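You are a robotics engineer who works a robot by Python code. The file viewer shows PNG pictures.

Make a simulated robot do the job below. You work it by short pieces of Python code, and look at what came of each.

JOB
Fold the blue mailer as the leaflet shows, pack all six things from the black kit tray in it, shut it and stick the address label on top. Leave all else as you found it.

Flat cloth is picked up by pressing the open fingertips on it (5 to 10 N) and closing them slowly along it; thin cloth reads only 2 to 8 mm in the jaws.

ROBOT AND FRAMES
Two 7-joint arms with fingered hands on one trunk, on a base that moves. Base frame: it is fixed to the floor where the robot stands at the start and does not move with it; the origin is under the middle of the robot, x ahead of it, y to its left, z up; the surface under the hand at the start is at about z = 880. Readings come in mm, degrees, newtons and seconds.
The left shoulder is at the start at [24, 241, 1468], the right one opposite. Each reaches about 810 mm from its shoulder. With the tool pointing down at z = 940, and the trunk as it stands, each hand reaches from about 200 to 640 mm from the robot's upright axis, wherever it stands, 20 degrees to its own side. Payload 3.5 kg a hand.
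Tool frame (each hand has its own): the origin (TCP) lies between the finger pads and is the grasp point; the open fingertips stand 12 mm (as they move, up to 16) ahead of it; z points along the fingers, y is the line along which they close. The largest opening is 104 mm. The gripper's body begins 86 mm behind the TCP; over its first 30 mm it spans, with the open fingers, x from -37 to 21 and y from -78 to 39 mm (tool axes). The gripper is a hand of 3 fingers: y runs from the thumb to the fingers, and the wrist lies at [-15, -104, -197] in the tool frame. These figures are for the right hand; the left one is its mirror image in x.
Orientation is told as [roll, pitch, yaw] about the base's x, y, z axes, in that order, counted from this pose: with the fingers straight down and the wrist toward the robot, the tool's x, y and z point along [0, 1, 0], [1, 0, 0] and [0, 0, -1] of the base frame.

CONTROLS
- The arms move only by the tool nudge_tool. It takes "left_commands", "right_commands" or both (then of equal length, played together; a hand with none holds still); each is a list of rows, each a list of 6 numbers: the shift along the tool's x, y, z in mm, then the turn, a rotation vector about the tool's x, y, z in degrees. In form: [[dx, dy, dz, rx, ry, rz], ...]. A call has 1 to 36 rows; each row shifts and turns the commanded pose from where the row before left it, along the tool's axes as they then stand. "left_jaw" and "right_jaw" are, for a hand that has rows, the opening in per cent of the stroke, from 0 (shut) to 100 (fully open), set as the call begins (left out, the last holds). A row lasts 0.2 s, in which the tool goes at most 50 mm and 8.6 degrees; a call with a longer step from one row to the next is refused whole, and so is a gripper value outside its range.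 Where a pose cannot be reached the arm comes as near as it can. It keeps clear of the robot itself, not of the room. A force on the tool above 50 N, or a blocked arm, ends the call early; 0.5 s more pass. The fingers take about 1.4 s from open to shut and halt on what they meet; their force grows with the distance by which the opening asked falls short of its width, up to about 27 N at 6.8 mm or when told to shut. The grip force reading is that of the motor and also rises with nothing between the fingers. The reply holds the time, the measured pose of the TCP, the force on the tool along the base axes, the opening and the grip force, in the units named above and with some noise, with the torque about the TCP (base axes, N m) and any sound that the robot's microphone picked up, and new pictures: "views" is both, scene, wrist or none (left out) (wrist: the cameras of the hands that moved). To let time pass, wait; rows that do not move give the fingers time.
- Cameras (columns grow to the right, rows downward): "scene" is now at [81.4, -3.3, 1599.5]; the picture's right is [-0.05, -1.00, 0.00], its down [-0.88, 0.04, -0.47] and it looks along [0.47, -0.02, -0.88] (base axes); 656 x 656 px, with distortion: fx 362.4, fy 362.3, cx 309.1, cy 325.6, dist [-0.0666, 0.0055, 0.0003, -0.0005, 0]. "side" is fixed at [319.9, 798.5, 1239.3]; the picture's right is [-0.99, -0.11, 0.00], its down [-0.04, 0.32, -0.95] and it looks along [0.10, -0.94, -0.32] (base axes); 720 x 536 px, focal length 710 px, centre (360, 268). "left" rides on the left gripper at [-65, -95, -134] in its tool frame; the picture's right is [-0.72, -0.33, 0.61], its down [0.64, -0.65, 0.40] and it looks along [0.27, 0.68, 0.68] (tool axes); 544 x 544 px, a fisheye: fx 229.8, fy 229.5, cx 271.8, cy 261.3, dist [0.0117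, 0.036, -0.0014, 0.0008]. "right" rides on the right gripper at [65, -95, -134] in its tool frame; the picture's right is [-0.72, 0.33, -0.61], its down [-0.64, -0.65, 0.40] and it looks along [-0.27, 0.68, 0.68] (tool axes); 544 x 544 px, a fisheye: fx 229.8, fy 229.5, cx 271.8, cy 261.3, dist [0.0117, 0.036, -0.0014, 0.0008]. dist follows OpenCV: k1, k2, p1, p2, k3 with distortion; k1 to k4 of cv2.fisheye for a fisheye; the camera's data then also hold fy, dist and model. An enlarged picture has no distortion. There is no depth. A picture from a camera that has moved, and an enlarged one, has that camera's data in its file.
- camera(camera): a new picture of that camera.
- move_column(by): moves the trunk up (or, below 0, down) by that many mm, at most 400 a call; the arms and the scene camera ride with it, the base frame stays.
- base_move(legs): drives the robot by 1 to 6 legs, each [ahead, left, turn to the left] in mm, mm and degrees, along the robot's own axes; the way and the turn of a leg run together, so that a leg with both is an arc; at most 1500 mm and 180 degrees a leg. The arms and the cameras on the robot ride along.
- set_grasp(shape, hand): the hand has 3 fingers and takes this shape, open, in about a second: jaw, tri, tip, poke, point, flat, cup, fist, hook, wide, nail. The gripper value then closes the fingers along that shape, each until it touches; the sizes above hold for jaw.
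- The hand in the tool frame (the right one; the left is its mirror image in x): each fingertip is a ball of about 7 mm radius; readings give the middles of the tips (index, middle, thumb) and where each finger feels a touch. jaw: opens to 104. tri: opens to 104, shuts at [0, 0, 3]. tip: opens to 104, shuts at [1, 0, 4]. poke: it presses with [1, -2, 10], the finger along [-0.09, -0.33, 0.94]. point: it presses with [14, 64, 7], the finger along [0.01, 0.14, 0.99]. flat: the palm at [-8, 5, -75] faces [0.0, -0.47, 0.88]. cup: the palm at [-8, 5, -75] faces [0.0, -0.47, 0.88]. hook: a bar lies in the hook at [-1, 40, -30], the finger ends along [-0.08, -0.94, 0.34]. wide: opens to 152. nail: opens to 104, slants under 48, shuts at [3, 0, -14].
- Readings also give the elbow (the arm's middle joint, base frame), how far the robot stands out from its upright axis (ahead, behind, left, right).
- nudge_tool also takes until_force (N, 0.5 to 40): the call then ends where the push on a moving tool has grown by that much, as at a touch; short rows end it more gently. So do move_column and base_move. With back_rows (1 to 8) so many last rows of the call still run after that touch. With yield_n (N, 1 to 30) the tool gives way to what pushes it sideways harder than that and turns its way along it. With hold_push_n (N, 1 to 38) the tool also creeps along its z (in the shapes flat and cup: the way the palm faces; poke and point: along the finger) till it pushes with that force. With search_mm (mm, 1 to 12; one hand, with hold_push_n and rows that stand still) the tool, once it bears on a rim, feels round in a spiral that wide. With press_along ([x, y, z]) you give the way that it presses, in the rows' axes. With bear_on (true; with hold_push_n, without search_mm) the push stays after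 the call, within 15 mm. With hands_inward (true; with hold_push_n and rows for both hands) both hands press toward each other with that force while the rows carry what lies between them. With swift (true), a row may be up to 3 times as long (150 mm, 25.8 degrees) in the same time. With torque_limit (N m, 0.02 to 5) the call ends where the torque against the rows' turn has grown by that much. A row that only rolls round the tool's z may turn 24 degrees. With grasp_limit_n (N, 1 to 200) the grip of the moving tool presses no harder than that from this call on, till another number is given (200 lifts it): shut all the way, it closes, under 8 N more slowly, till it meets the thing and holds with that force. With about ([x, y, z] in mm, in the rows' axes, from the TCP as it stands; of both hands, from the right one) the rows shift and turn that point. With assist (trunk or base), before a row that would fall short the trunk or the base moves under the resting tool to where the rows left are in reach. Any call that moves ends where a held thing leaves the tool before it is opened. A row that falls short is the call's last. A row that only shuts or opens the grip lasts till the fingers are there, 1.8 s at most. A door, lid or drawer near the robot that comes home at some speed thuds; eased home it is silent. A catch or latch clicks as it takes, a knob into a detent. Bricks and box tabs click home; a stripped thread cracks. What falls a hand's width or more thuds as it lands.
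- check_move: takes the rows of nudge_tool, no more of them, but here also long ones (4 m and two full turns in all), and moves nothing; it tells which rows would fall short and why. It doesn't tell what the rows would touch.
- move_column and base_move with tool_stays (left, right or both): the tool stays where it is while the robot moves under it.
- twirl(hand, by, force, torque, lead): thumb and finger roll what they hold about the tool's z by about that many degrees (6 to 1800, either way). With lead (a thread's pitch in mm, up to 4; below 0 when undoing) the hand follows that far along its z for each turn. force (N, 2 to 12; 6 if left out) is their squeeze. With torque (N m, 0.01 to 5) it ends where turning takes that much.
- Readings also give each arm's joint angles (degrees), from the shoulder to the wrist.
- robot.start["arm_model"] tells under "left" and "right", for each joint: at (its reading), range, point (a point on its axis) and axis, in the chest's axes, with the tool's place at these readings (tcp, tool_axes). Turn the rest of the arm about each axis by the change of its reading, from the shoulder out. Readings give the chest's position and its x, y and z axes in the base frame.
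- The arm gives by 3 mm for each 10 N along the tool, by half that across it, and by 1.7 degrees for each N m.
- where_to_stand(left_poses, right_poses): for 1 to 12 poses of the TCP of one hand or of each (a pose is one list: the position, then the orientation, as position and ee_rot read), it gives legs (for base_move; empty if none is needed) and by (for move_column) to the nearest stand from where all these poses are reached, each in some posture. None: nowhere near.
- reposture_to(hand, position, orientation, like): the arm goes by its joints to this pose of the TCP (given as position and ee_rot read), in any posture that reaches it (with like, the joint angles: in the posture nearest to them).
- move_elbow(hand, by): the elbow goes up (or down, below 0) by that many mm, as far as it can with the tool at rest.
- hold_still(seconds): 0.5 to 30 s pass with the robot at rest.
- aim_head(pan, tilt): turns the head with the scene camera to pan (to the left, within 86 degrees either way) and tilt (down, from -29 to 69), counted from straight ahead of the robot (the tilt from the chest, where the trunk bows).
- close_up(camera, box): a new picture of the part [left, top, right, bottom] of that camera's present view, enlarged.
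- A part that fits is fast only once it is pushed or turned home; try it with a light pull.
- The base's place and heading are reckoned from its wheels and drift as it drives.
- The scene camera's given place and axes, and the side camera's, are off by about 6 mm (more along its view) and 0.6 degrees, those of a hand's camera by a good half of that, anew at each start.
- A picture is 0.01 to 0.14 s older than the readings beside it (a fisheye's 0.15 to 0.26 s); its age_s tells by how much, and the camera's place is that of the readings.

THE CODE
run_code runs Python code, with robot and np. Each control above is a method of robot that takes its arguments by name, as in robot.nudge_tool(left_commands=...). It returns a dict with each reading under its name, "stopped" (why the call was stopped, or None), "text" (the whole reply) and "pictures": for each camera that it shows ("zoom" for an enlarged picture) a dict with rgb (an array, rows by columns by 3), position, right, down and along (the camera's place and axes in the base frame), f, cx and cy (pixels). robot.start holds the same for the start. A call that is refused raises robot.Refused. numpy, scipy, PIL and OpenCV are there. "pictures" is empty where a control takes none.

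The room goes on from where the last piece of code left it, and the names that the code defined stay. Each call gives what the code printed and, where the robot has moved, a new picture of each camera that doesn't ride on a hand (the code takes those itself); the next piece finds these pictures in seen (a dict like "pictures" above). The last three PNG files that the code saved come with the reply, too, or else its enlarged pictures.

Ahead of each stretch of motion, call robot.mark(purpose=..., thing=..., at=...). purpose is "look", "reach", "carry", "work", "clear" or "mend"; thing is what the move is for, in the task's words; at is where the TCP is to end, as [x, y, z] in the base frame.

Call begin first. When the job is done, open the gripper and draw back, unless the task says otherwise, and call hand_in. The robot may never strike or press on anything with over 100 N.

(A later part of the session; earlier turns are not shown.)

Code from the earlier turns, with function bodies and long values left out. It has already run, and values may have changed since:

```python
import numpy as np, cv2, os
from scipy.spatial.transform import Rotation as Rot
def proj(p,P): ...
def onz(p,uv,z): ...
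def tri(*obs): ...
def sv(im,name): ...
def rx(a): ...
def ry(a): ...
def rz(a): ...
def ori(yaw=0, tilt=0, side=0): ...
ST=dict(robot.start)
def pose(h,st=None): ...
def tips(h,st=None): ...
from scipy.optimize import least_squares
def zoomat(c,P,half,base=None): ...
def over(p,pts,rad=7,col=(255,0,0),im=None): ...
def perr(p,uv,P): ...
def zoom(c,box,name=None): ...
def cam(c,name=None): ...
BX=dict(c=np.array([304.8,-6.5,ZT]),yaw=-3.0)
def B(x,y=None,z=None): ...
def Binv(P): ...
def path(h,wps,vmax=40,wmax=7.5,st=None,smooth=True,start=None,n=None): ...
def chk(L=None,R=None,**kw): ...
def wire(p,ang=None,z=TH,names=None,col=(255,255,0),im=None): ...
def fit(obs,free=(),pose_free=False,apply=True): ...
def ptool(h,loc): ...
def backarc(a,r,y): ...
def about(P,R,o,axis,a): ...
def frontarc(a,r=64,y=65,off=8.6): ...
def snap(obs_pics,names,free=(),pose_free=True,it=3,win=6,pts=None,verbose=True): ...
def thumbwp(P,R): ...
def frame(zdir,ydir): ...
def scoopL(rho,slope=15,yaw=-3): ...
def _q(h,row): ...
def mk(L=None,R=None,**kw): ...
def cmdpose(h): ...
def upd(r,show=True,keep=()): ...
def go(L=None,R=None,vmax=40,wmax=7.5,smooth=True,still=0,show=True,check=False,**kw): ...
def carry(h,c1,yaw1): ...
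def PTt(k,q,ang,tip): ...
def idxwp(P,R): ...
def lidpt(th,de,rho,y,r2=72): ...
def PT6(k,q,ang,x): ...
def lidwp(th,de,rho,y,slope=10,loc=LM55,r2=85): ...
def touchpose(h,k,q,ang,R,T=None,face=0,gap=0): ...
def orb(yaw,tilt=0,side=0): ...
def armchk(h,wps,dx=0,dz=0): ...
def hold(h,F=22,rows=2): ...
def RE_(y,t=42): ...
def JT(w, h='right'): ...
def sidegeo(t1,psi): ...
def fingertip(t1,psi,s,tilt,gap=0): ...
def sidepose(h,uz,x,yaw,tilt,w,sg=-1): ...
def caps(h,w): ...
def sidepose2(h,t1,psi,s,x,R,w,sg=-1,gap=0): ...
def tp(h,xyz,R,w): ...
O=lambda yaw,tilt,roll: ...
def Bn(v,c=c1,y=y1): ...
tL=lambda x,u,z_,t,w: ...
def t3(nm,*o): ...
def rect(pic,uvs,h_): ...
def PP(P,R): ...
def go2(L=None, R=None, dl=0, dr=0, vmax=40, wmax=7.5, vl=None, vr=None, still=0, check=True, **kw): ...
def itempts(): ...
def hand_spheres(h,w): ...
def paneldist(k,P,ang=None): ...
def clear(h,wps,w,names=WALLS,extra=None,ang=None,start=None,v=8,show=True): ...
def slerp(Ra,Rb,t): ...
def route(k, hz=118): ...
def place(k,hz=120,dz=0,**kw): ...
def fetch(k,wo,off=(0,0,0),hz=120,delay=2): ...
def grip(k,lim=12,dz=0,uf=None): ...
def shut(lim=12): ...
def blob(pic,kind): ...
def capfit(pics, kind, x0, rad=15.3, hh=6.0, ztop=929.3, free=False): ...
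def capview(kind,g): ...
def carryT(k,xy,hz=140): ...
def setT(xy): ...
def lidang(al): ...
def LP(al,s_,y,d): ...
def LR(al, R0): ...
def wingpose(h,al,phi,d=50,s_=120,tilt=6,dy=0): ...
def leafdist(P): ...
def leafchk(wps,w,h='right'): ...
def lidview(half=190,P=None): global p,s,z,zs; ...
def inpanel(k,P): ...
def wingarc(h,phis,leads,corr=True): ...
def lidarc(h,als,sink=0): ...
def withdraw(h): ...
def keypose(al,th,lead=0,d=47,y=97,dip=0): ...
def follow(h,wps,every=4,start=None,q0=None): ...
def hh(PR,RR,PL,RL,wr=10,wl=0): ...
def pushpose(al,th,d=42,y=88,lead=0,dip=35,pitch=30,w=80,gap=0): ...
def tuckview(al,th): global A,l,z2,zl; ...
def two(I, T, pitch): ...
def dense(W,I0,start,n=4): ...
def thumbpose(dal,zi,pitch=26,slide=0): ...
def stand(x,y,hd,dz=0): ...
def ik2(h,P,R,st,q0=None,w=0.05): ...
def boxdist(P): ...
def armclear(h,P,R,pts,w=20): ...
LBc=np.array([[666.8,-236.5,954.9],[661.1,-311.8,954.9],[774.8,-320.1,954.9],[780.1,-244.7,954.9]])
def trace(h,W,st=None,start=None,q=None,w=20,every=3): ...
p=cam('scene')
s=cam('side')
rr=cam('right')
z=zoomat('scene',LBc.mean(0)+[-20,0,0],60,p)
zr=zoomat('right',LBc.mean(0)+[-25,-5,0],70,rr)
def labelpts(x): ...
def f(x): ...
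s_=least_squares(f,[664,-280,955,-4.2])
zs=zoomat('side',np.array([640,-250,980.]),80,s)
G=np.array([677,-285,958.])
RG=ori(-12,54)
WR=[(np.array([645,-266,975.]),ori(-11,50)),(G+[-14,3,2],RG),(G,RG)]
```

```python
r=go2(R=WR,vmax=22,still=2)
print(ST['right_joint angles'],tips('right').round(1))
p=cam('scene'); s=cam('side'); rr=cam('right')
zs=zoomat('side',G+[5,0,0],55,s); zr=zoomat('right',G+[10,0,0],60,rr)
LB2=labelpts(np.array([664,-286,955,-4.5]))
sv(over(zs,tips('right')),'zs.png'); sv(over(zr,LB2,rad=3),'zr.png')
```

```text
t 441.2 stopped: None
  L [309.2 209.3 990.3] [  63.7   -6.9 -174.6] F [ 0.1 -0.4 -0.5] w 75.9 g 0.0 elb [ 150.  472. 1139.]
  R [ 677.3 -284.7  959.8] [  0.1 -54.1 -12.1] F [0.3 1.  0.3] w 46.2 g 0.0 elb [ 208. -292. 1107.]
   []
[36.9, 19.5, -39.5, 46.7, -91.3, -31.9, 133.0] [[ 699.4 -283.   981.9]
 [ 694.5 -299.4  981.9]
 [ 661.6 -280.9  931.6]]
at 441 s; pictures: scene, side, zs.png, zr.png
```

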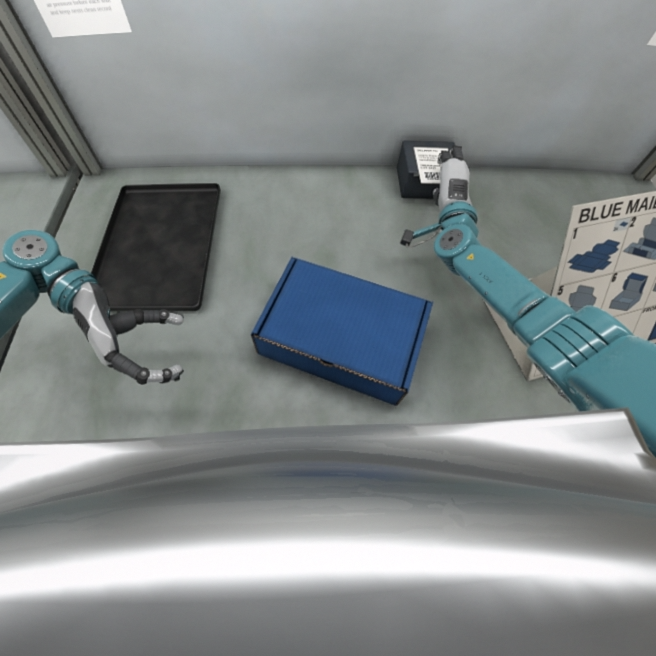

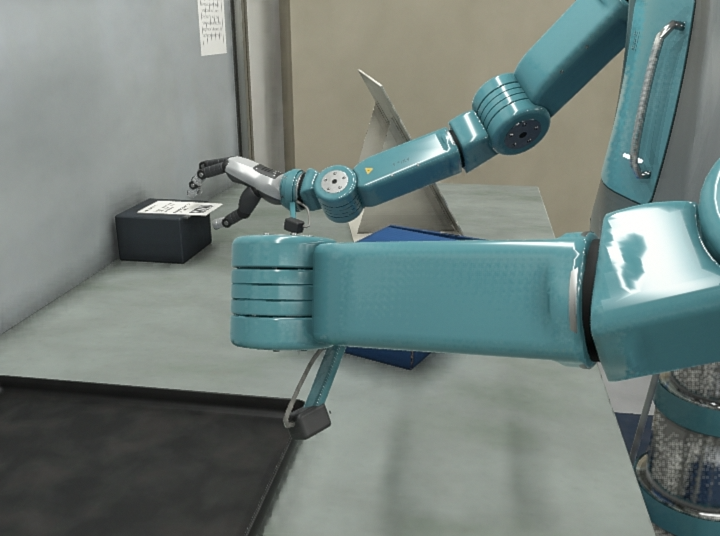

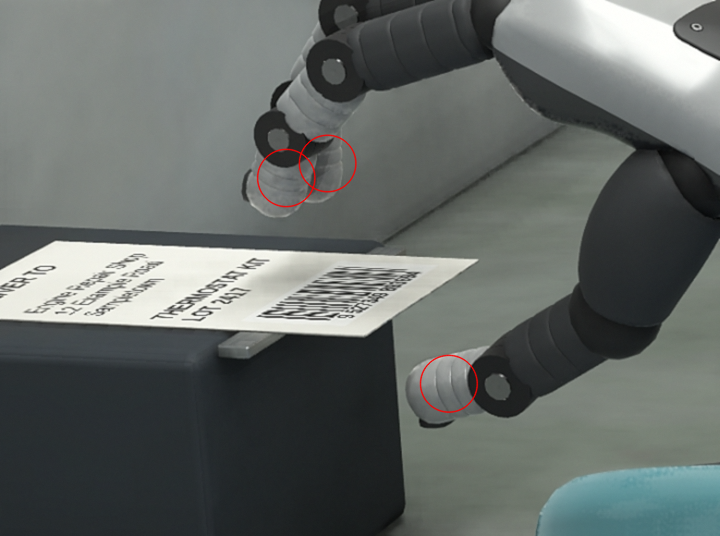

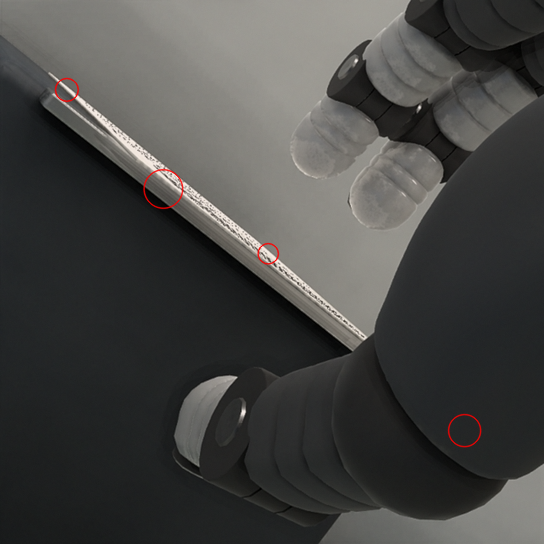

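```python
r=upd(robot.nudge_tool(right_commands=[[0.]*6],right_jaw=0,grasp_limit_n=16),keep=('left','right')); print(r.get('right_touch'),tips('right').round(1))
def labview(P=None,half=75):
    global p,s,rr,zs,zr,z
    p=cam('scene'); s=cam('side'); rr=cam('right'); P=pose('right')[0]+[35,-5,-5] if P is None else P
    zs=zoomat('side',P,half,s); zr=zoomat('right',P,half+10,rr); z=zoomat('scene',P,half,p)
    sv(zs['rgb'],'zs.png'); sv(zr['rgb'],'zr.png'); sv(z['rgb'],'z.png')
labview()
```

```text
t 443.5 stopped: None
  L [309.4 209.4 990.2] [  63.7   -7.  -174.6] F [-0.1  0.8  0. ] w 75.9 g 0.0 elb [ 150.  472. 1139.]
  R [ 678.  -284.2  959.9] [  0.1 -54.1 -12.1] F [-0.9  0.9  3.7] w 5.3 g 16.3 elb [ 208. -292. 1107.]
[[5.7, 1.1, 5.8], [-11.0, 5.3, 12.0], [-0.3, -10.6, -10.7]] [[ 685.5 -279.2  963.3]
 [ 682.7 -296.6  963. ]
 [ 672.6 -282.9  949.8]]
at 443 s; pictures: scene, side, zs.png, zr.png, z.png
```

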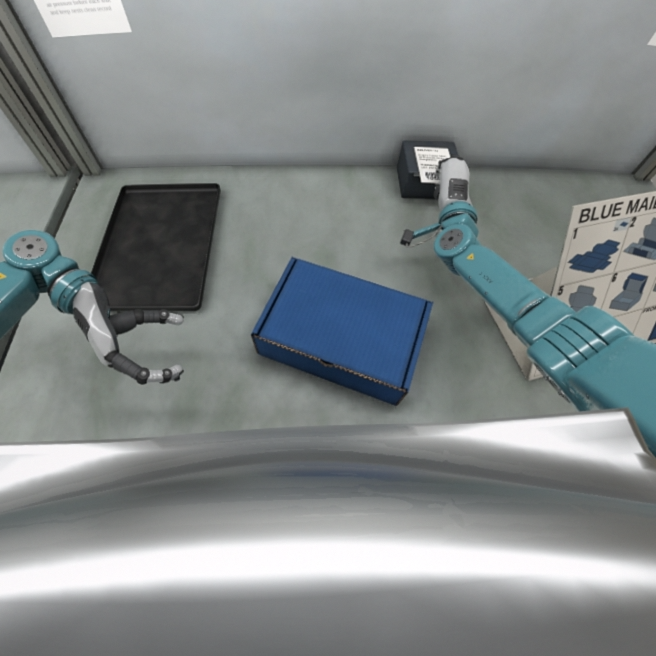

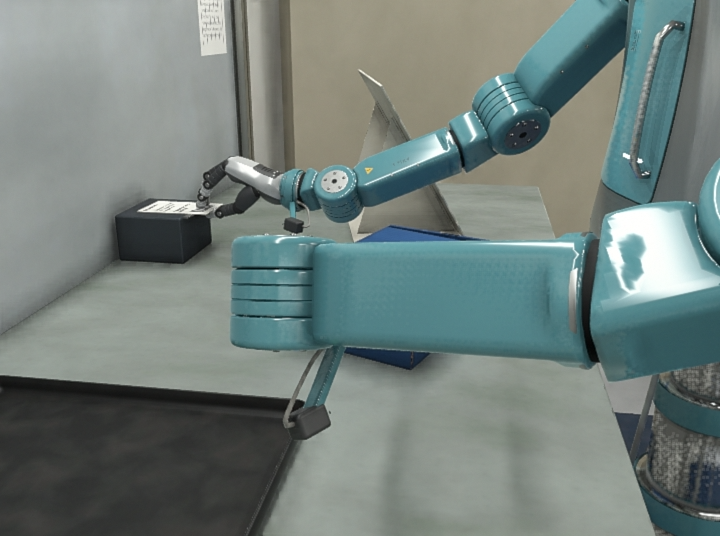

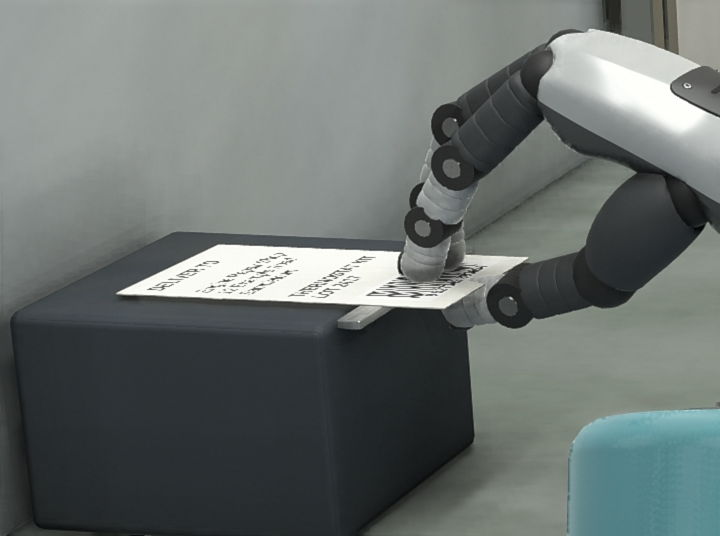

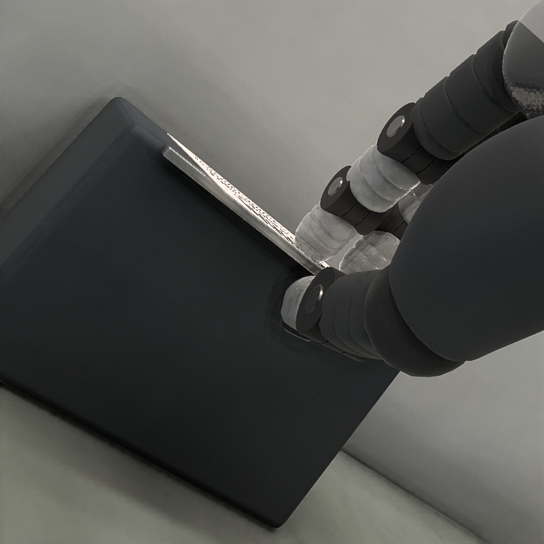

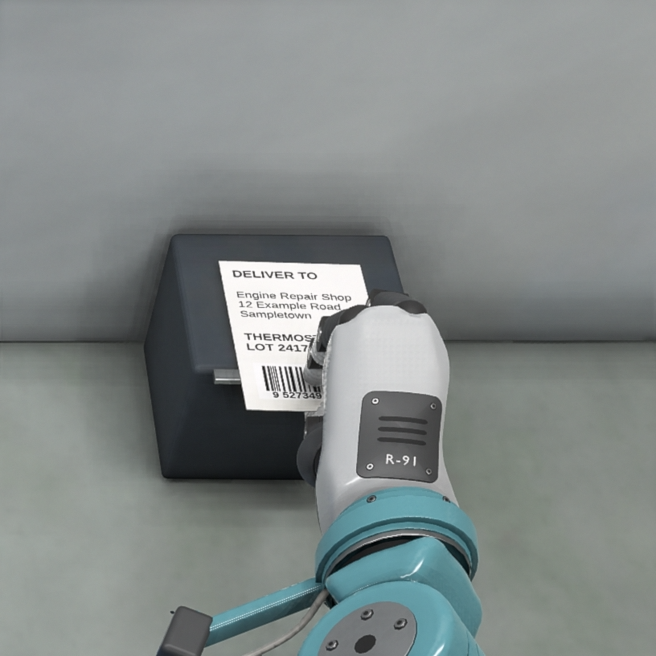

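```python
Pc,Rc=cmdpose('right')
W=[(Pc+[-3,0,7],Rc),(Pc+[-10,1,20],Rc)]
robot.mark(purpose='carry',thing='address label',at=B(-40,0,110).round().tolist())
r=go2(R=W,vmax=5,still=2,until_force=12)
print(tips('right').round(1),ST['right_moment']); labview()
```

```text
t 445.2 stopped: None
  L [309.3 209.4 990.3] [  63.7   -7.  -174.6] F [0.3 0.9 1.2] w 75.9 g 0.1 elb [ 150.  472. 1139.]
  R [ 666.1 -283.1  978.6] [  0.  -54.1 -12. ] F [0.1 0.3 1.3] w 1.8 g 16.2 elb [ 185. -305. 1099.]
   ['right_touch: [[6.4, 0.1, 4.4], [-12.8, 2.9, 7.5], [0.0, -4.4, -7.6]]']
[[ 672.4 -278.   981.5]
 [ 669.  -295.6  980.8]
 [ 664.3 -282.8  973.6]] [-0.08, -0.13, 0.0]
at 445 s; pictures: scene, side, zs.png, zr.png, z.png
```

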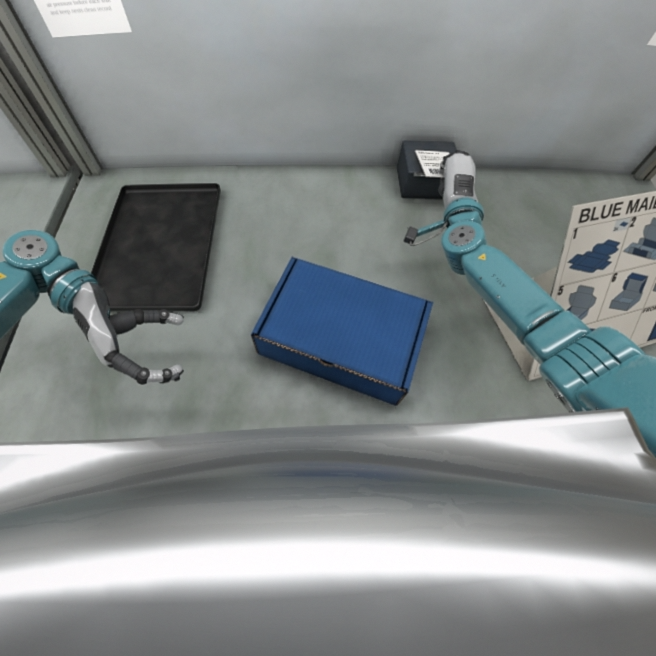

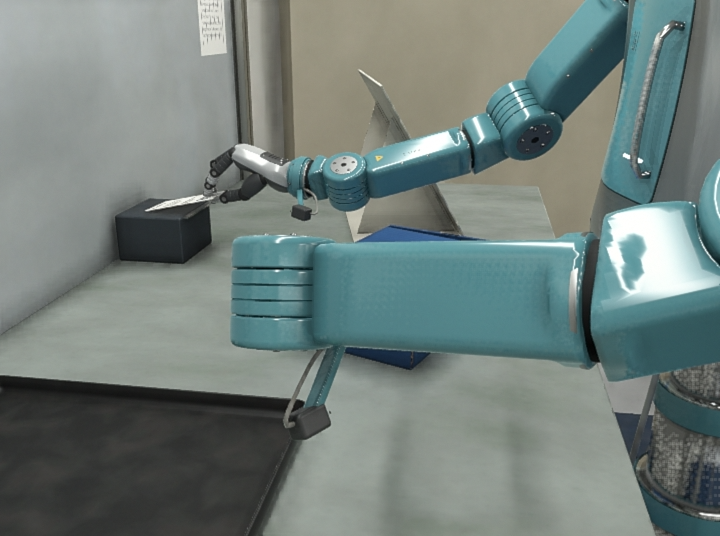

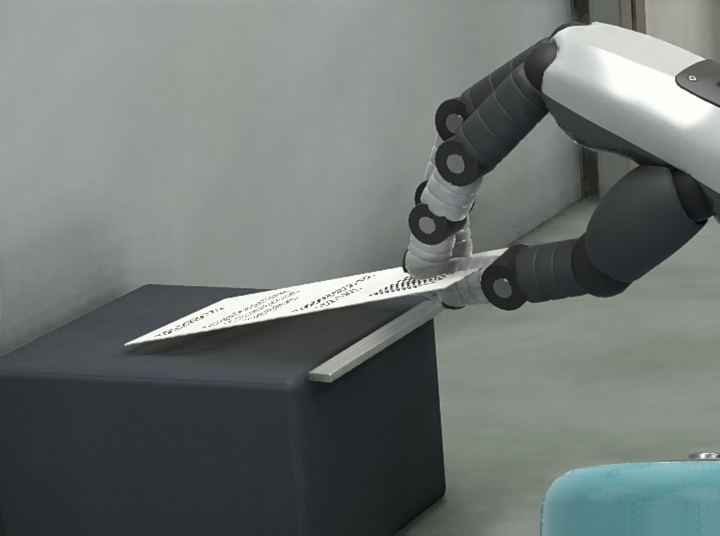

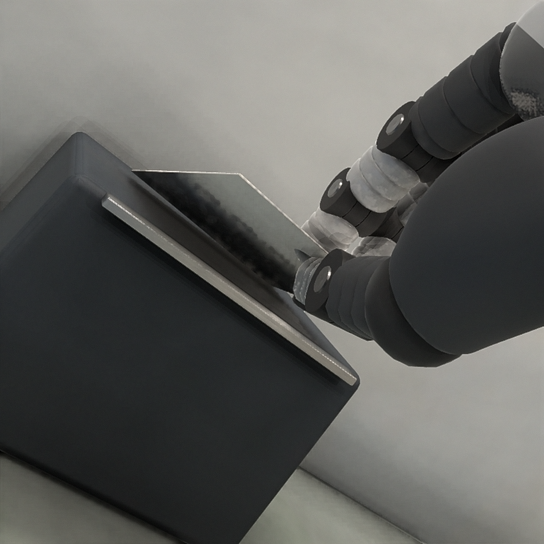

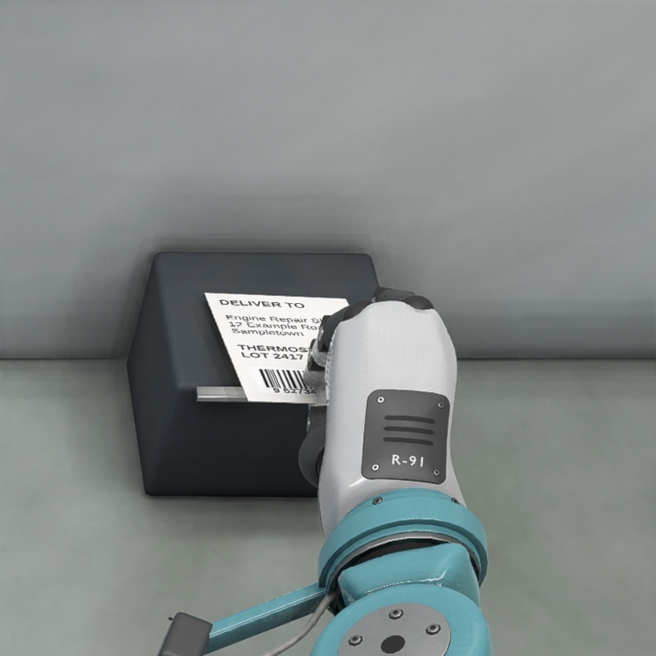

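```python
Pc,Rc=cmdpose('right')
W=[(Pc+[-10,4,25],Rc),(Pc+[-22,25,60],ori(-13,56)),(np.array([625,-205,1055.]),ori(-17,58))]
q=trace('right',W,w=0,every=2)
r=go2(R=W,vmax=18,still=2)
print(tips('right').round(1),ST['right_joint angles']); labview(pose('right')[0]+[35,-10,-25])
```

```text
[ 659. -281.  998.] [ 29.  24. -33.  67. -73. -30. 109.] 0.1 elb [ 175. -315. 1094.] wr [ 440. -250. 1029.] {'hl': 70, 'fl': 13, 'hb': 54, 'fb': 50, 'tab': 98}
   [ 646. -262. 1036.] [ 27.  25. -32.  79. -64. -36.  96.] 0.0 elb [ 164. -320. 1090.] wr [ 427. -227. 1060.] {'hl': 72, 'fl': 29, 'hb': 62, 'fb': 60, 'tab': 129}
   [ 633. -228. 1052.] [ 25.  21. -33.  84. -64. -43.  90.] 0.0 elb [ 160. -300. 1080.] wr [ 414. -183. 1071.] {'hl': 107, 'fl': 63, 'hb': 61, 'fb': 60, 'tab': 140}
   [ 625. -205. 1055.] [ 25.  18. -34.  85. -66. -47.  88.] 0.0 elb [ 160. -284. 1074.] wr [ 408. -154. 1071.] {'hl': 133, 'fl': 85, 'hb': 59, 'fb': 58, 'tab': 140}
{'hl': 67, 'fl': 13, 'hb': 54, 'fb': 50, 'tab': 98}
t 447.6 stopped: None
  L [309.5 209.2 990.3] [  63.7   -7.  -174.6] F [ 0.2 -0.4 -0.5] w 75.9 g 0.1 elb [ 150.  472. 1139.]
  R [ 625.2 -204.3 1055.2] [  0.  -57.8 -16.7] F [0.2 0.7 0.5] w 0.6 g 15.7 elb [ 161. -280. 1071.]
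   ['right_touch: [[4.7, -1.0, 2.3], [-9.6, -1.8, 2.8], [-0.1, -1.9, 2.2]]']
[[ 630.6 -200.6 1056.4]
 [ 625.  -216.2 1056.2]
 [ 623.5 -202.9 1050.5]] [24.5, 16.7, -32.4, 85.1, -66.5, -45.5, 87.3]
at 448 s; pictures: scene, side, zs.png, zr.png, z.png
```

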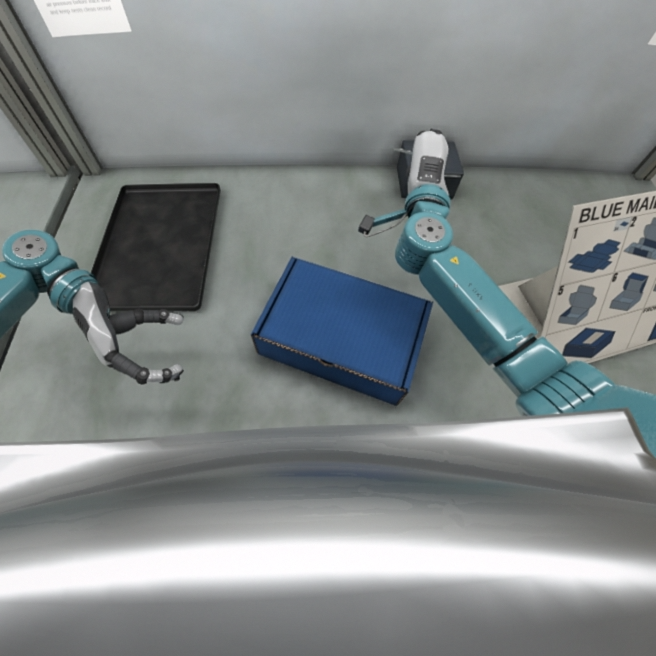

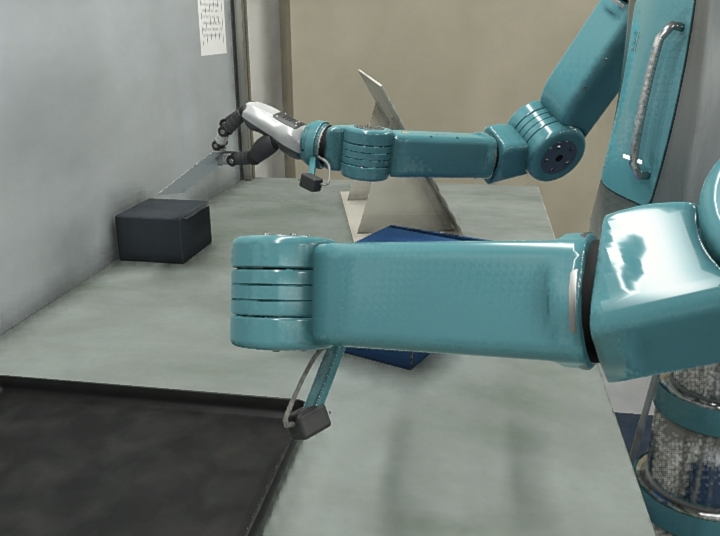

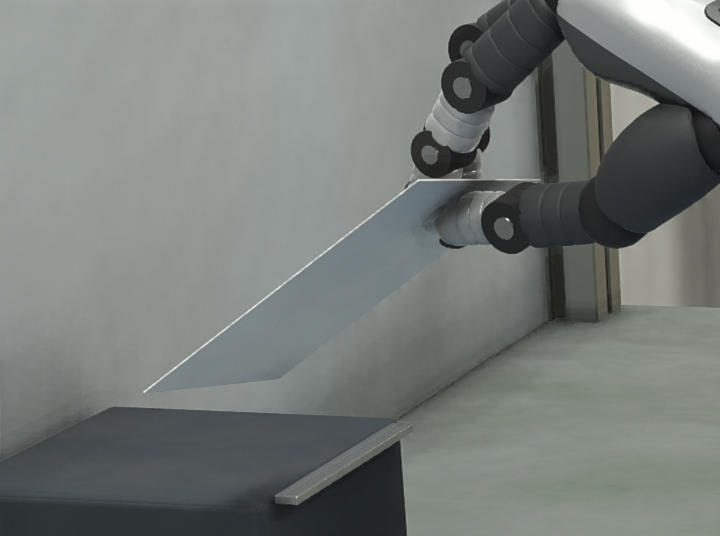

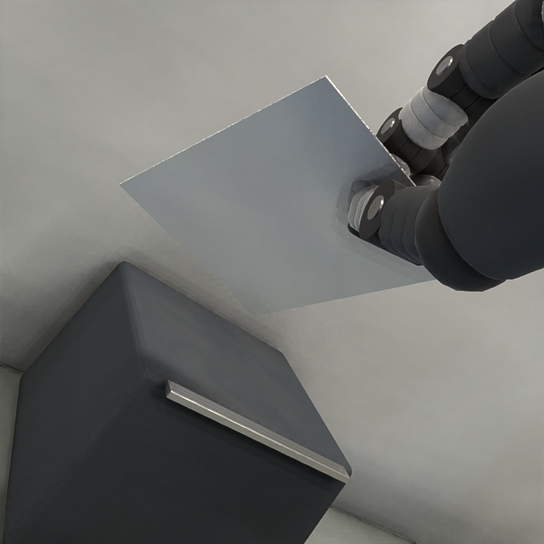

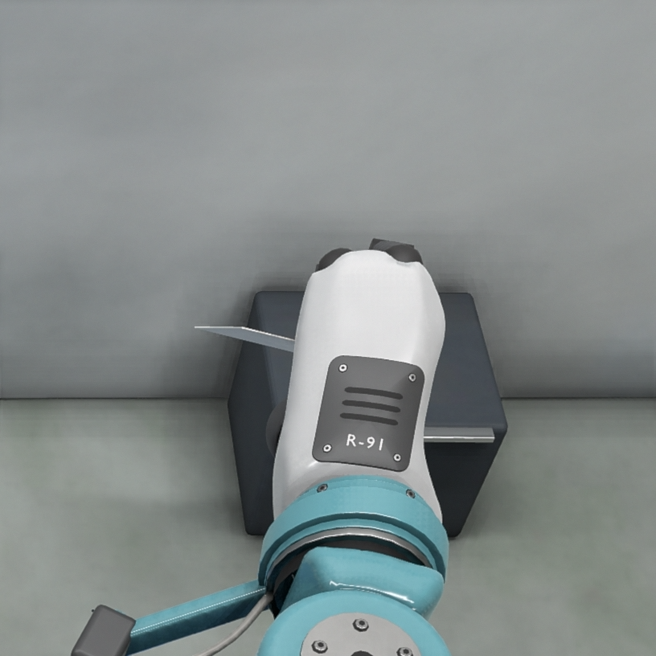

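```python
LC=np.array([[0,37.75,0],[0,-37.75,0],[113.5,-37.75,0],[113.5,37.75,0]])
def lab6(x): return LC@(rz(x[3])@ry(x[4])@rx(x[5])).T+x[:3]
def f(x):
    Lp=lab6(x); return np.r_[perr(zr,(326,76),Lp[0]),perr(zr,(120,184),Lp[3]),.5*perr(zr,(262,314),Lp[2]),.5*perr(zs,(416,180),Lp[0]),.5*perr(zs,(144,392),Lp[3]),.5*perr(zs,(281,378),Lp[2]),.3*perr(zs,(542,181),Lp[1])]
s_=least_squares(f,[615,-200,1062,-10,35,0]); print(s_.x.round(1),np.linalg.norm(s_.fun.reshape(-1,3),axis=1).round(1))
Pm,Rm=pose('right'); LT=(lab6(s_.x)-Pm)@Rm; print(LT.round(1)); RLt=Rm.T@(rz(s_.x[3])@ry(s_.x[4])@rx(s_.x[5])); print(RLt.round(3))
sv(over(zr,lab6(s_.x),rad=2),'zr.png'); sv(over(zs,lab6(s_.x),rad=2),'zs.png')
zlf=zoom('scene',[540,290,656,406]); sv(zlf['rgb'],'z.png')
```

```text
[ 617.2 -201.7 1062.7   -5.5   36.1   11.4] [0.8 0.3 1.6 0.9 0.9 0.8 0.6]
[[ 37.4   5.4 -16.7]
 [-36.9  -1.7  -5.4]
 [-19.1 -10.4 106.3]
 [ 55.2  -3.3  95. ]]
[[ 0.2  1.  -0.1]
 [-0.1  0.1  1. ]
 [ 1.  -0.1  0.1]]
at 448 s; pictures: zr.png, zs.png, z.png
```

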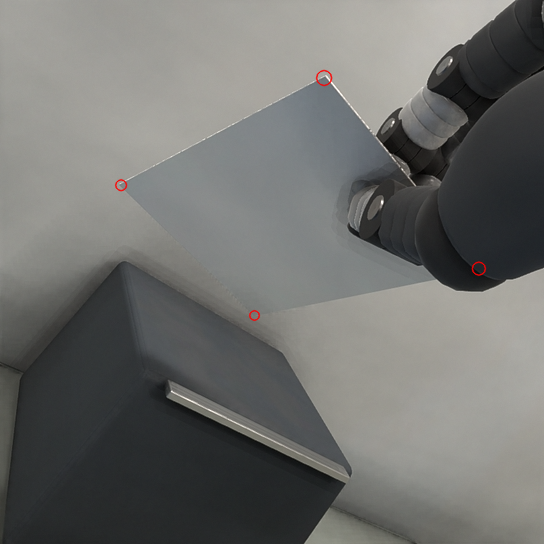

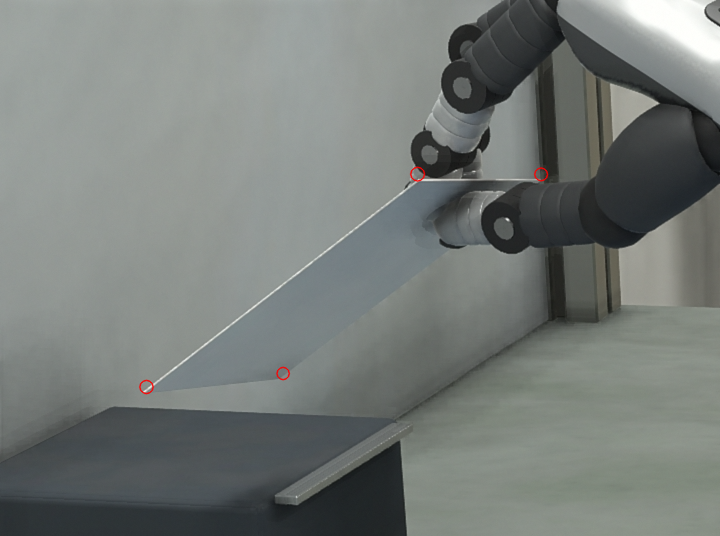

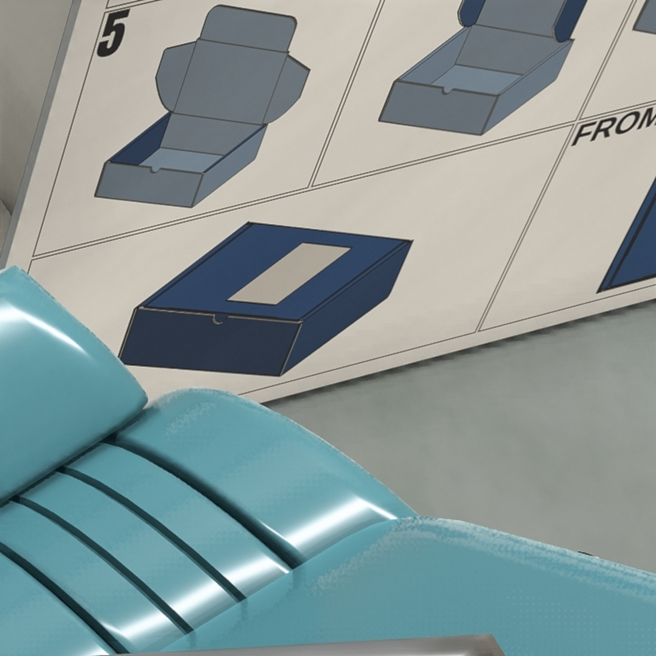

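```python
uv=np.float32([[135,308],[303,320],[412,240],[248,222]]); H=cv2.getPerspectiveTransform(uv,np.float32([[-83,127],[-83,-127],[83,-127],[83,127]]))
print(cv2.perspectiveTransform(np.float32([[[227,299],[277,304],[349,247],[303,243]]]),H).round())
PRp=B(-42,-20,104); RRp=ori(BX['yaw']-8,64); PLp=B(38,-20,95)
def chestclear(st,pts,P,R,h,w=0):
    c=st['chest position']; S=hand_spheres(h,w); Q=np.r_[np.linspace(pts[3],pts[5],8),P+S[:,:3]@R.T]; rad=np.r_[np.full(7,48),52,S[:,3]]
    return round((np.linalg.norm(Q[:,:2]-c[:2],axis=1)-rad-165).min())
res=[]
for x in (-100,-130,-160):
  for y in (80,130,180):
    for hd in (0,-12,-24):
        st=stand(x,y,hd); q,e,pts=ik2('right',PRp,RRp,st,np.array([25,15,-35,90,-66,-60,87.]),w=0.03)
        best=None
        for yw,tl in ((-60,5),(-75,10),(-90,10),(-105,10)):
            RLp=ori(yw,tl); ql,el,pl=ik2('left',PLp,RLp,st,np.array([45,20,-45,70,-70,50,120.]),w=0.03)
            if el<.5 and ql[3]>25:
                d=round(hh(PRp,RRp,PLp,RLp,0,0)); best=(yw,tl,ql.round().astype(int).tolist(),d)
        print((x,y,hd),q.round().astype(int).tolist(),round(e,1),'chest',chestclear(st,pts,PRp,RRp,'right'),'elb',pts[3].round(),'| L',best)
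```

```text
[[[-54.  21.]
  [-56. -58.]
  [ 59. -51.]
  [ 57.  19.]]]
(-100, 80, 0) [3, 5, -56, 89, -98, -90, 96] 0.0 chest -42 elb [ -40. -167. 1032.] | L (-90, 10, [62, -8, -68, 45, -93, 53, 124], 49)
(-100, 80, -12) [8, 0, -63, 81, -97, -84, 98] 0.0 chest -56 elb [ -63. -148. 1036.] | L (-105, 10, [60, 6, -63, 53, -87, 61, 115], 56)
(-100, 80, -24) [12, -6, -69, 73, -97, -78, 101] 0.0 chest -70 elb [ -84. -126. 1043.] | L (-105, 10, [53, 25, -59, 74, -91, 57, 127], 56)
(-100, 130, 0) [0, 13, -53, 95, -96, -87, 97] 0.0 chest -18 elb [ -53. -156. 1035.] | L (-75, 10, [60, -14, -70, 46, -111, 43, 150], 29)
(-100, 130, -12) [7, 7, -59, 88, -95, -80, 98] 0.0 chest -29 elb [ -77. -136. 1034.] | L (-105, 10, [64, -6, -63, 36, -86, 60, 110], 56)
(-100, 130, -24) [12, 1, -65, 80, -95, -74, 101] 0.0 chest -43 elb [ -97. -112. 1038.] | L (-105, 10, [57, 16, -61, 64, -91, 56, 126], 56)
(-100, 180, 0) [-2, 20, -48, 100, -93, -84, 99] 0.0 chest 9 elb [ -65. -144. 1043.] | L None
(-100, 180, -12) [5, 14, -55, 93, -93, -77, 100] 0.0 chest 1 elb [ -90. -121. 1038.] | L (-90, 10, [64, -10, -67, 38, -95, 47, 131], 49)
(-100, 180, -24) [12, 7, -62, 85, -93, -71, 102] 0.0 chest -10 elb [-110.  -96. 1038.] | L (-105, 10, [61, 6, -63, 49, -90, 55, 122], 56)
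(-130, 80, 0) [7, 4, -55, 85, -95, -88, 97] 0.0 chest -23 elb [ -49. -160. 1034.] | L (-75, 10, [61, -7, -68, 48, -104, 45, 143], 29)
(-130, 80, -12) [12, -3, -61, 76, -95, -82, 99] 0.0 chest -38 elb [ -70. -141. 1041.] | L (-105, 10, [64, -1, -61, 36, -84, 64, 105], 56)
(-130, 80, -24) [16, -10, -68, 66, -95, -77, 103] 0.0 chest -56 elb [ -88. -118. 1052.] | L (-105, 10, [56, 22, -58, 64, -87, 59, 120], 56)
(-130, 130, 0) [4, 11, -51, 91, -93, -85, 98] 0.0 chest 2 elb [ -62. -149. 1035.] | L (-60, 5, [64, -20, -71, 37, -123, 42, 171], 28)
(-130, 130, -12) [11, 5, -58, 83, -93, -79, 99] 0.0 chest -12 elb [ -84. -128. 1037.] | L (-90, 10, [63, -3, -65, 43, -93, 50, 127], 49)
(-130, 130, -24) [16, -3, -64, 73, -93, -73, 102] 0.0 chest -28 elb [-102. -104. 1045.] | L (-105, 10, [60, 13, -60, 52, -87, 58, 118], 56)
(-130, 180, 0) [2, 18, -47, 96, -91, -82, 100] 0.0 chest 30 elb [ -74. -136. 1041.] | L None
(-130, 180, -12) [10, 12, -54, 88, -91, -75, 101] 0.0 chest 18 elb [ -96. -113. 1039.] | L (-75, 10, [63, -9, -67, 41, -110, 40, 153], 29)
(-130, 180, -24) [16, 4, -61, 79, -91, -69, 103] 0.0 chest 2 elb [-114.  -88. 1043.] | L (-105, 10, [66, 0, -60, 32, -85, 58, 110], 56)
(-160, 80, 0) [11, 3, -53, 80, -93, -86, 98] 0.0 chest -4 elb [ -57. -152. 1038.] | L (-75, 10, [66, -16, -66, 26, -92, 45, 126], 29)
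(-160, 80, -12) [16, -5, -60, 69, -93, -81, 101] 0.0 chest -22 elb [ -76. -132. 1048.] | L (-90, 10, [63, 3, -62, 43, -89, 53, 121], 49)
(-160, 80, -24) [20, -14, -66, 57, -94, -76, 106] 0.0 chest -44 elb [ -92. -107. 1065.] | L (-105, 10, [60, 18, -57, 52, -84, 62, 112], 56)
(-160, 130, 0) [8, 10, -50, 87, -91, -83, 98] 0.0 chest 20 elb [ -70. -141. 1037.] | L None
(-160, 130, -12) [15, 2, -57, 77, -92, -77, 101] 0.0 chest 3 elb [ -90. -120. 1043.] | L (-75, 10, [62, -2, -65, 45, -106, 42, 148], 29)
(-160, 130, -24) [20, -6, -64, 66, -92, -72, 105] 0.0 chest -16 elb [-105.  -95. 1055.] | L (-105, 10, [65, 7, -58, 36, -83, 61, 107], 56)
(-160, 180, 0) [6, 17, -46, 92, -89, -80, 100] 0.0 chest 48 elb [ -83. -128. 1041.] | L None
(-160, 180, -12) [14, 9, -54, 82, -90, -74, 102] 0.0 chest 32 elb [-102. -105. 1042.] | L (-60, 5, [68, -17, -69, 27, -119, 39, 171], 28)
(-160, 180, -24) [20, 0, -61, 72, -91, -68, 105] 0.0 chest 13 elb [-117.  -79. 1051.] | L (-90, 10, [64, 4, -62, 40, -92, 47, 129], 49)
at 448 s; pictures: none, as the robot has not moved
```

```python
TGT=(-145,185,-16); st=stand(*TGT)
x0,y0,h0=ST['robot x, y, heading']; Rz=rz(TGT[2]-h0)
def ride(h): 
    P,R=pose(h); return Rz@(P-[x0,y0,0])+[TGT[0],TGT[1],0],Rz@R
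SR0,SL0=ride('right'),ride('left'); print(SR0[0].round(),SL0[0].round())
RRp=ori(BX['yaw']-8,63)
WR=[(B(-10,-50,172),ori(BX['yaw']-8,61)),(B(-34,-20,145),RRp),(B(-42,-20,104),RRp)]
q=trace('right',WR,st=st,start=SR0,w=0,every=2)
q,e,pts=ik2('right',*WR[-1],st,q); print('chest',chestclear(st,pts,*WR[-1],'right'))
for yw,tl,sd in ((-75,10,0),(-80,20,0),(-85,25,0),(-90,30,0),(-90,20,10),(-80,20,-12),(-90,20,-15),(-100,20,-20)):
    RLp=ori(yw,tl,sd); ql=np.array(ST['left_joint angles'])
    for P,R in path('left',[(B(20,120,150),slerp(SL0[1],RLp,.7)),(PLp,RLp)],start=SL0,vmax=25,wmax=6): ql,el,pl=ik2('left',P,R,st,ql)
    print(yw,tl,sd,ql.round(),round(el,1),'hh',round(hh(*WR[-1],PLp,RLp,0,0)),'tips z',Binv(PLp+JT(0,'left')@RLp.T).round(1).tolist())
```

```text
[ 404. -216. 1055.] [211. 267. 990.]
   [ 389. -197. 1055.] [ 21.  16. -33.  90. -68. -48.  86.] 0.0 elb [ -79. -157. 1063.] wr [ 192.  -91. 1070.] {'hl': 124, 'fl': 245, 'hb': 64, 'fb': 69, 'tab': 139}
   [ 362. -159. 1055.] [ 16.  15. -36.  96. -72. -53.  84.] 0.0 elb [ -99. -142. 1052.] wr [ 165.  -52. 1066.] {'hl': 161, 'fl': 290, 'hb': 63, 'fb': 87, 'tab': 135}
   [ 341. -122. 1053.] [ 13.  12. -39.  99. -77. -56.  84.] 0.0 elb [-113. -124. 1045.] wr [ 145.  -15. 1061.] {'hl': 199, 'fl': 331, 'hb': 73, 'fb': 108, 'tab': 130}
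   [ 327.  -86. 1051.] [ 11.   9. -43.  99. -82. -60.  84.] 0.0 elb [-119. -105. 1040.] wr [ 130.   21. 1055.] {'hl': 237, 'fl': 368, 'hb': 75, 'fb': 128, 'tab': 124}
   [ 318.  -50. 1026.] [ 10.   6. -48.  92. -90. -64.  92.] 0.0 elb [-119.  -86. 1038.] wr [ 122.   57. 1023.] {'hl': 274, 'fl': 392, 'hb': 49, 'fb': 133, 'tab': 91}
   [310. -47. 984.] [ 10.   6. -50.  84. -94. -67. 101.] 0.0 elb [-120.  -83. 1037.] wr [114.  60. 980.] {'hl': 280, 'fl': 391, 'hb': 7, 'fb': 132, 'tab': 49}
{'hl': 124, 'fl': 245, 'hb': 7, 'fb': 69, 'tab': 49}
chest 13
-75 10 0 [  65.   -4.  -71.   42. -105.   38.  155.] 0.0 hh 28 tips z [[37.5, -28.8, 92.7], [50.0, -17.2, 92.6], [33.0, -13.9, 91.0]]
-80 20 0 [ 61.  -1. -68.  44. -89.  32. 134.] 0.0 hh 34 tips z [[36.9, -29.0, 93.9], [50.4, -18.6, 93.6], [34.0, -14.2, 89.6]]
-85 25 0 [ 59.  -3. -61.  37. -77.  36. 112.] 0.0 hh 44 tips z [[36.2, -28.9, 94.5], [50.5, -19.7, 94.1], [34.7, -14.3, 89.1]]
-90 30 0 [ 66. -15. -48.   3. -62.  50.  78.] 0.6 hh 47 tips z [[35.4, -28.8, 95.1], [50.5, -20.9, 94.6], [35.5, -14.5, 88.5]]
-90 20 10 [ 59.  -0. -66.  47. -93.  32. 124.] 0.0 hh 37 tips z [[36.1, -28.7, 92.9], [50.5, -20.0, 95.5], [35.5, -13.3, 89.7]]
-80 20 -12 [ 67. -13. -57.  11. -70.  47. 107.] 5.0 hh 49 tips z [[36.2, -29.0, 95.1], [50.0, -19.7, 91.5], [33.5, -14.4, 89.7]]
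-90 20 -15 [ 68. -12. -58.  11. -68.  54. 103.] 29.7 hh 55 tips z [[34.5, -28.4, 95.4], [49.7, -22.1, 91.0], [34.4, -13.8, 89.7]]
-100 20 -20 [ 69. -12. -62.  11. -64.  61. 100.] 59.5 hh 57 tips z [[32.9, -27.5, 96.0], [48.7, -24.5, 90.3], [35.3, -13.3, 89.8]]
at 448 s; pictures: none, as the robot has not moved
```

```python
turn=TGT[2]-h0; dl=rz(-h0-turn/2)@np.array([TGT[0]-x0,TGT[1]-y0,0.]); print(dl.round(1),turn)
robot.mark(purpose='carry',thing='address label',at=B(-42,-20,104).round().tolist())
r=upd(robot.base_move(legs=[[float(dl[0]),float(dl[1]),float(turn)]]))
print(ST['robot x, y, heading'],ST['chest position'],ST.get('right_touch'))
p=cam('scene'); s=cam('side'); z2=zoomat('scene',B(0,0,70),125,p); zs=zoomat('side',B(0,-20,100),130,s)
sv(np.hstack([z2['rgb'],wire(z2,names=['front','lid','outL','outR'],z=0)]),'z2.png'); sv(wire(zs,names=['front','lid','outL','outR'],z=0),'zs.png')
```

```text
[-153.7  128.9    0. ] -15.5
t 449.6 stopped: None
  L [213.1 264.  989.9] [ 63.7  -7.  169.6] F [ 0.2  0.2 -0.6] w 75.9 g 0.0 elb [ 132.  560. 1138.]
  R [ 406.7 -220.6 1055.2] [ -0.2 -57.9 -32.5] F [ 0.1 -0.3 -0.8] w 0.6 g 16.0 elb [ -64. -164. 1070.]
[-138.1, 181.4, -16.0] [-122.6, 177.2, 1336.1] [[5.5, -0.9, 1.8], [-10.8, -2.0, 3.1], [0.0, -2.2, 1.8]]
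at 450 s; pictures: scene, side, z2.png, zs.png
```

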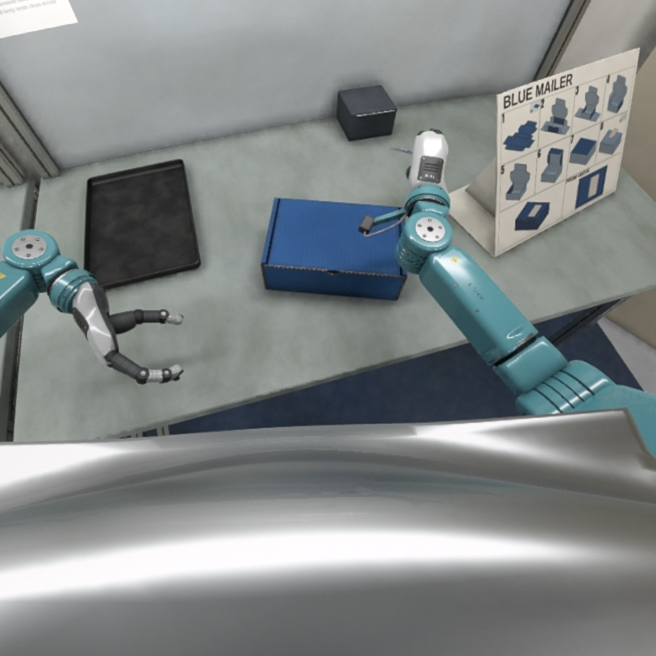

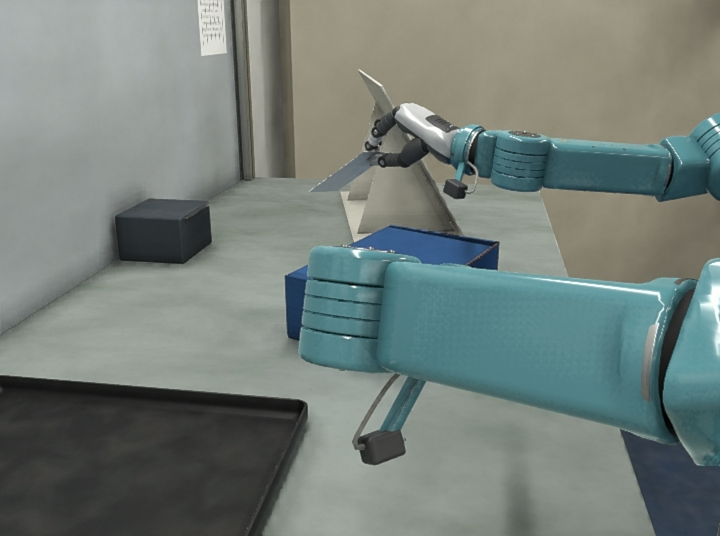

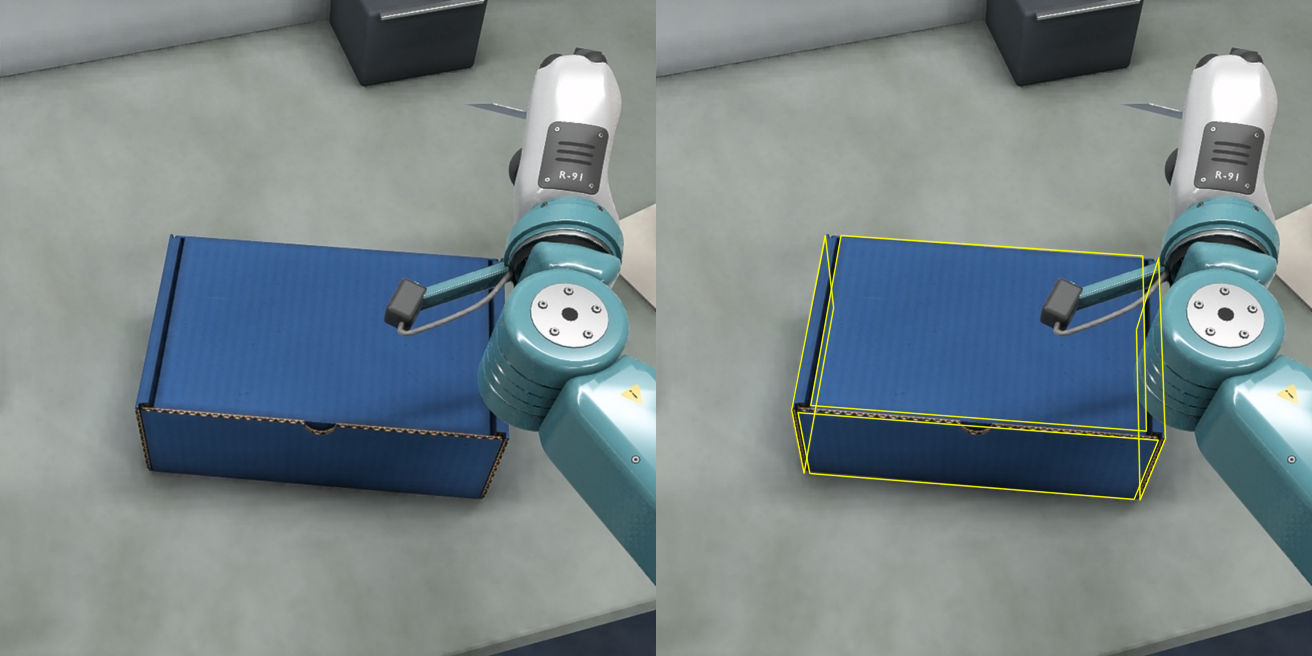

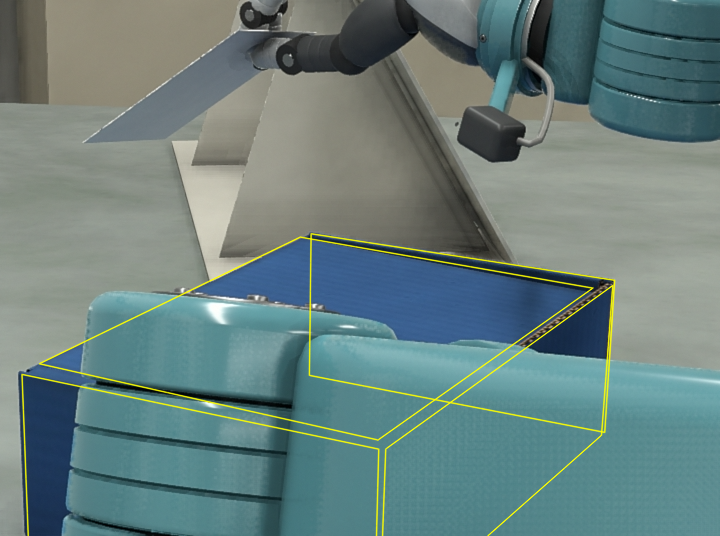

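```python
zlf=zoom('scene',[562,158,622,218]); sv(zlf['rgb'],'z.png')
zlf2=zoom('scene',[570,110,640,180]); sv(zlf2['rgb'],'z2.png')
```

```text
at 450 s; pictures: z.png, z2.png
```

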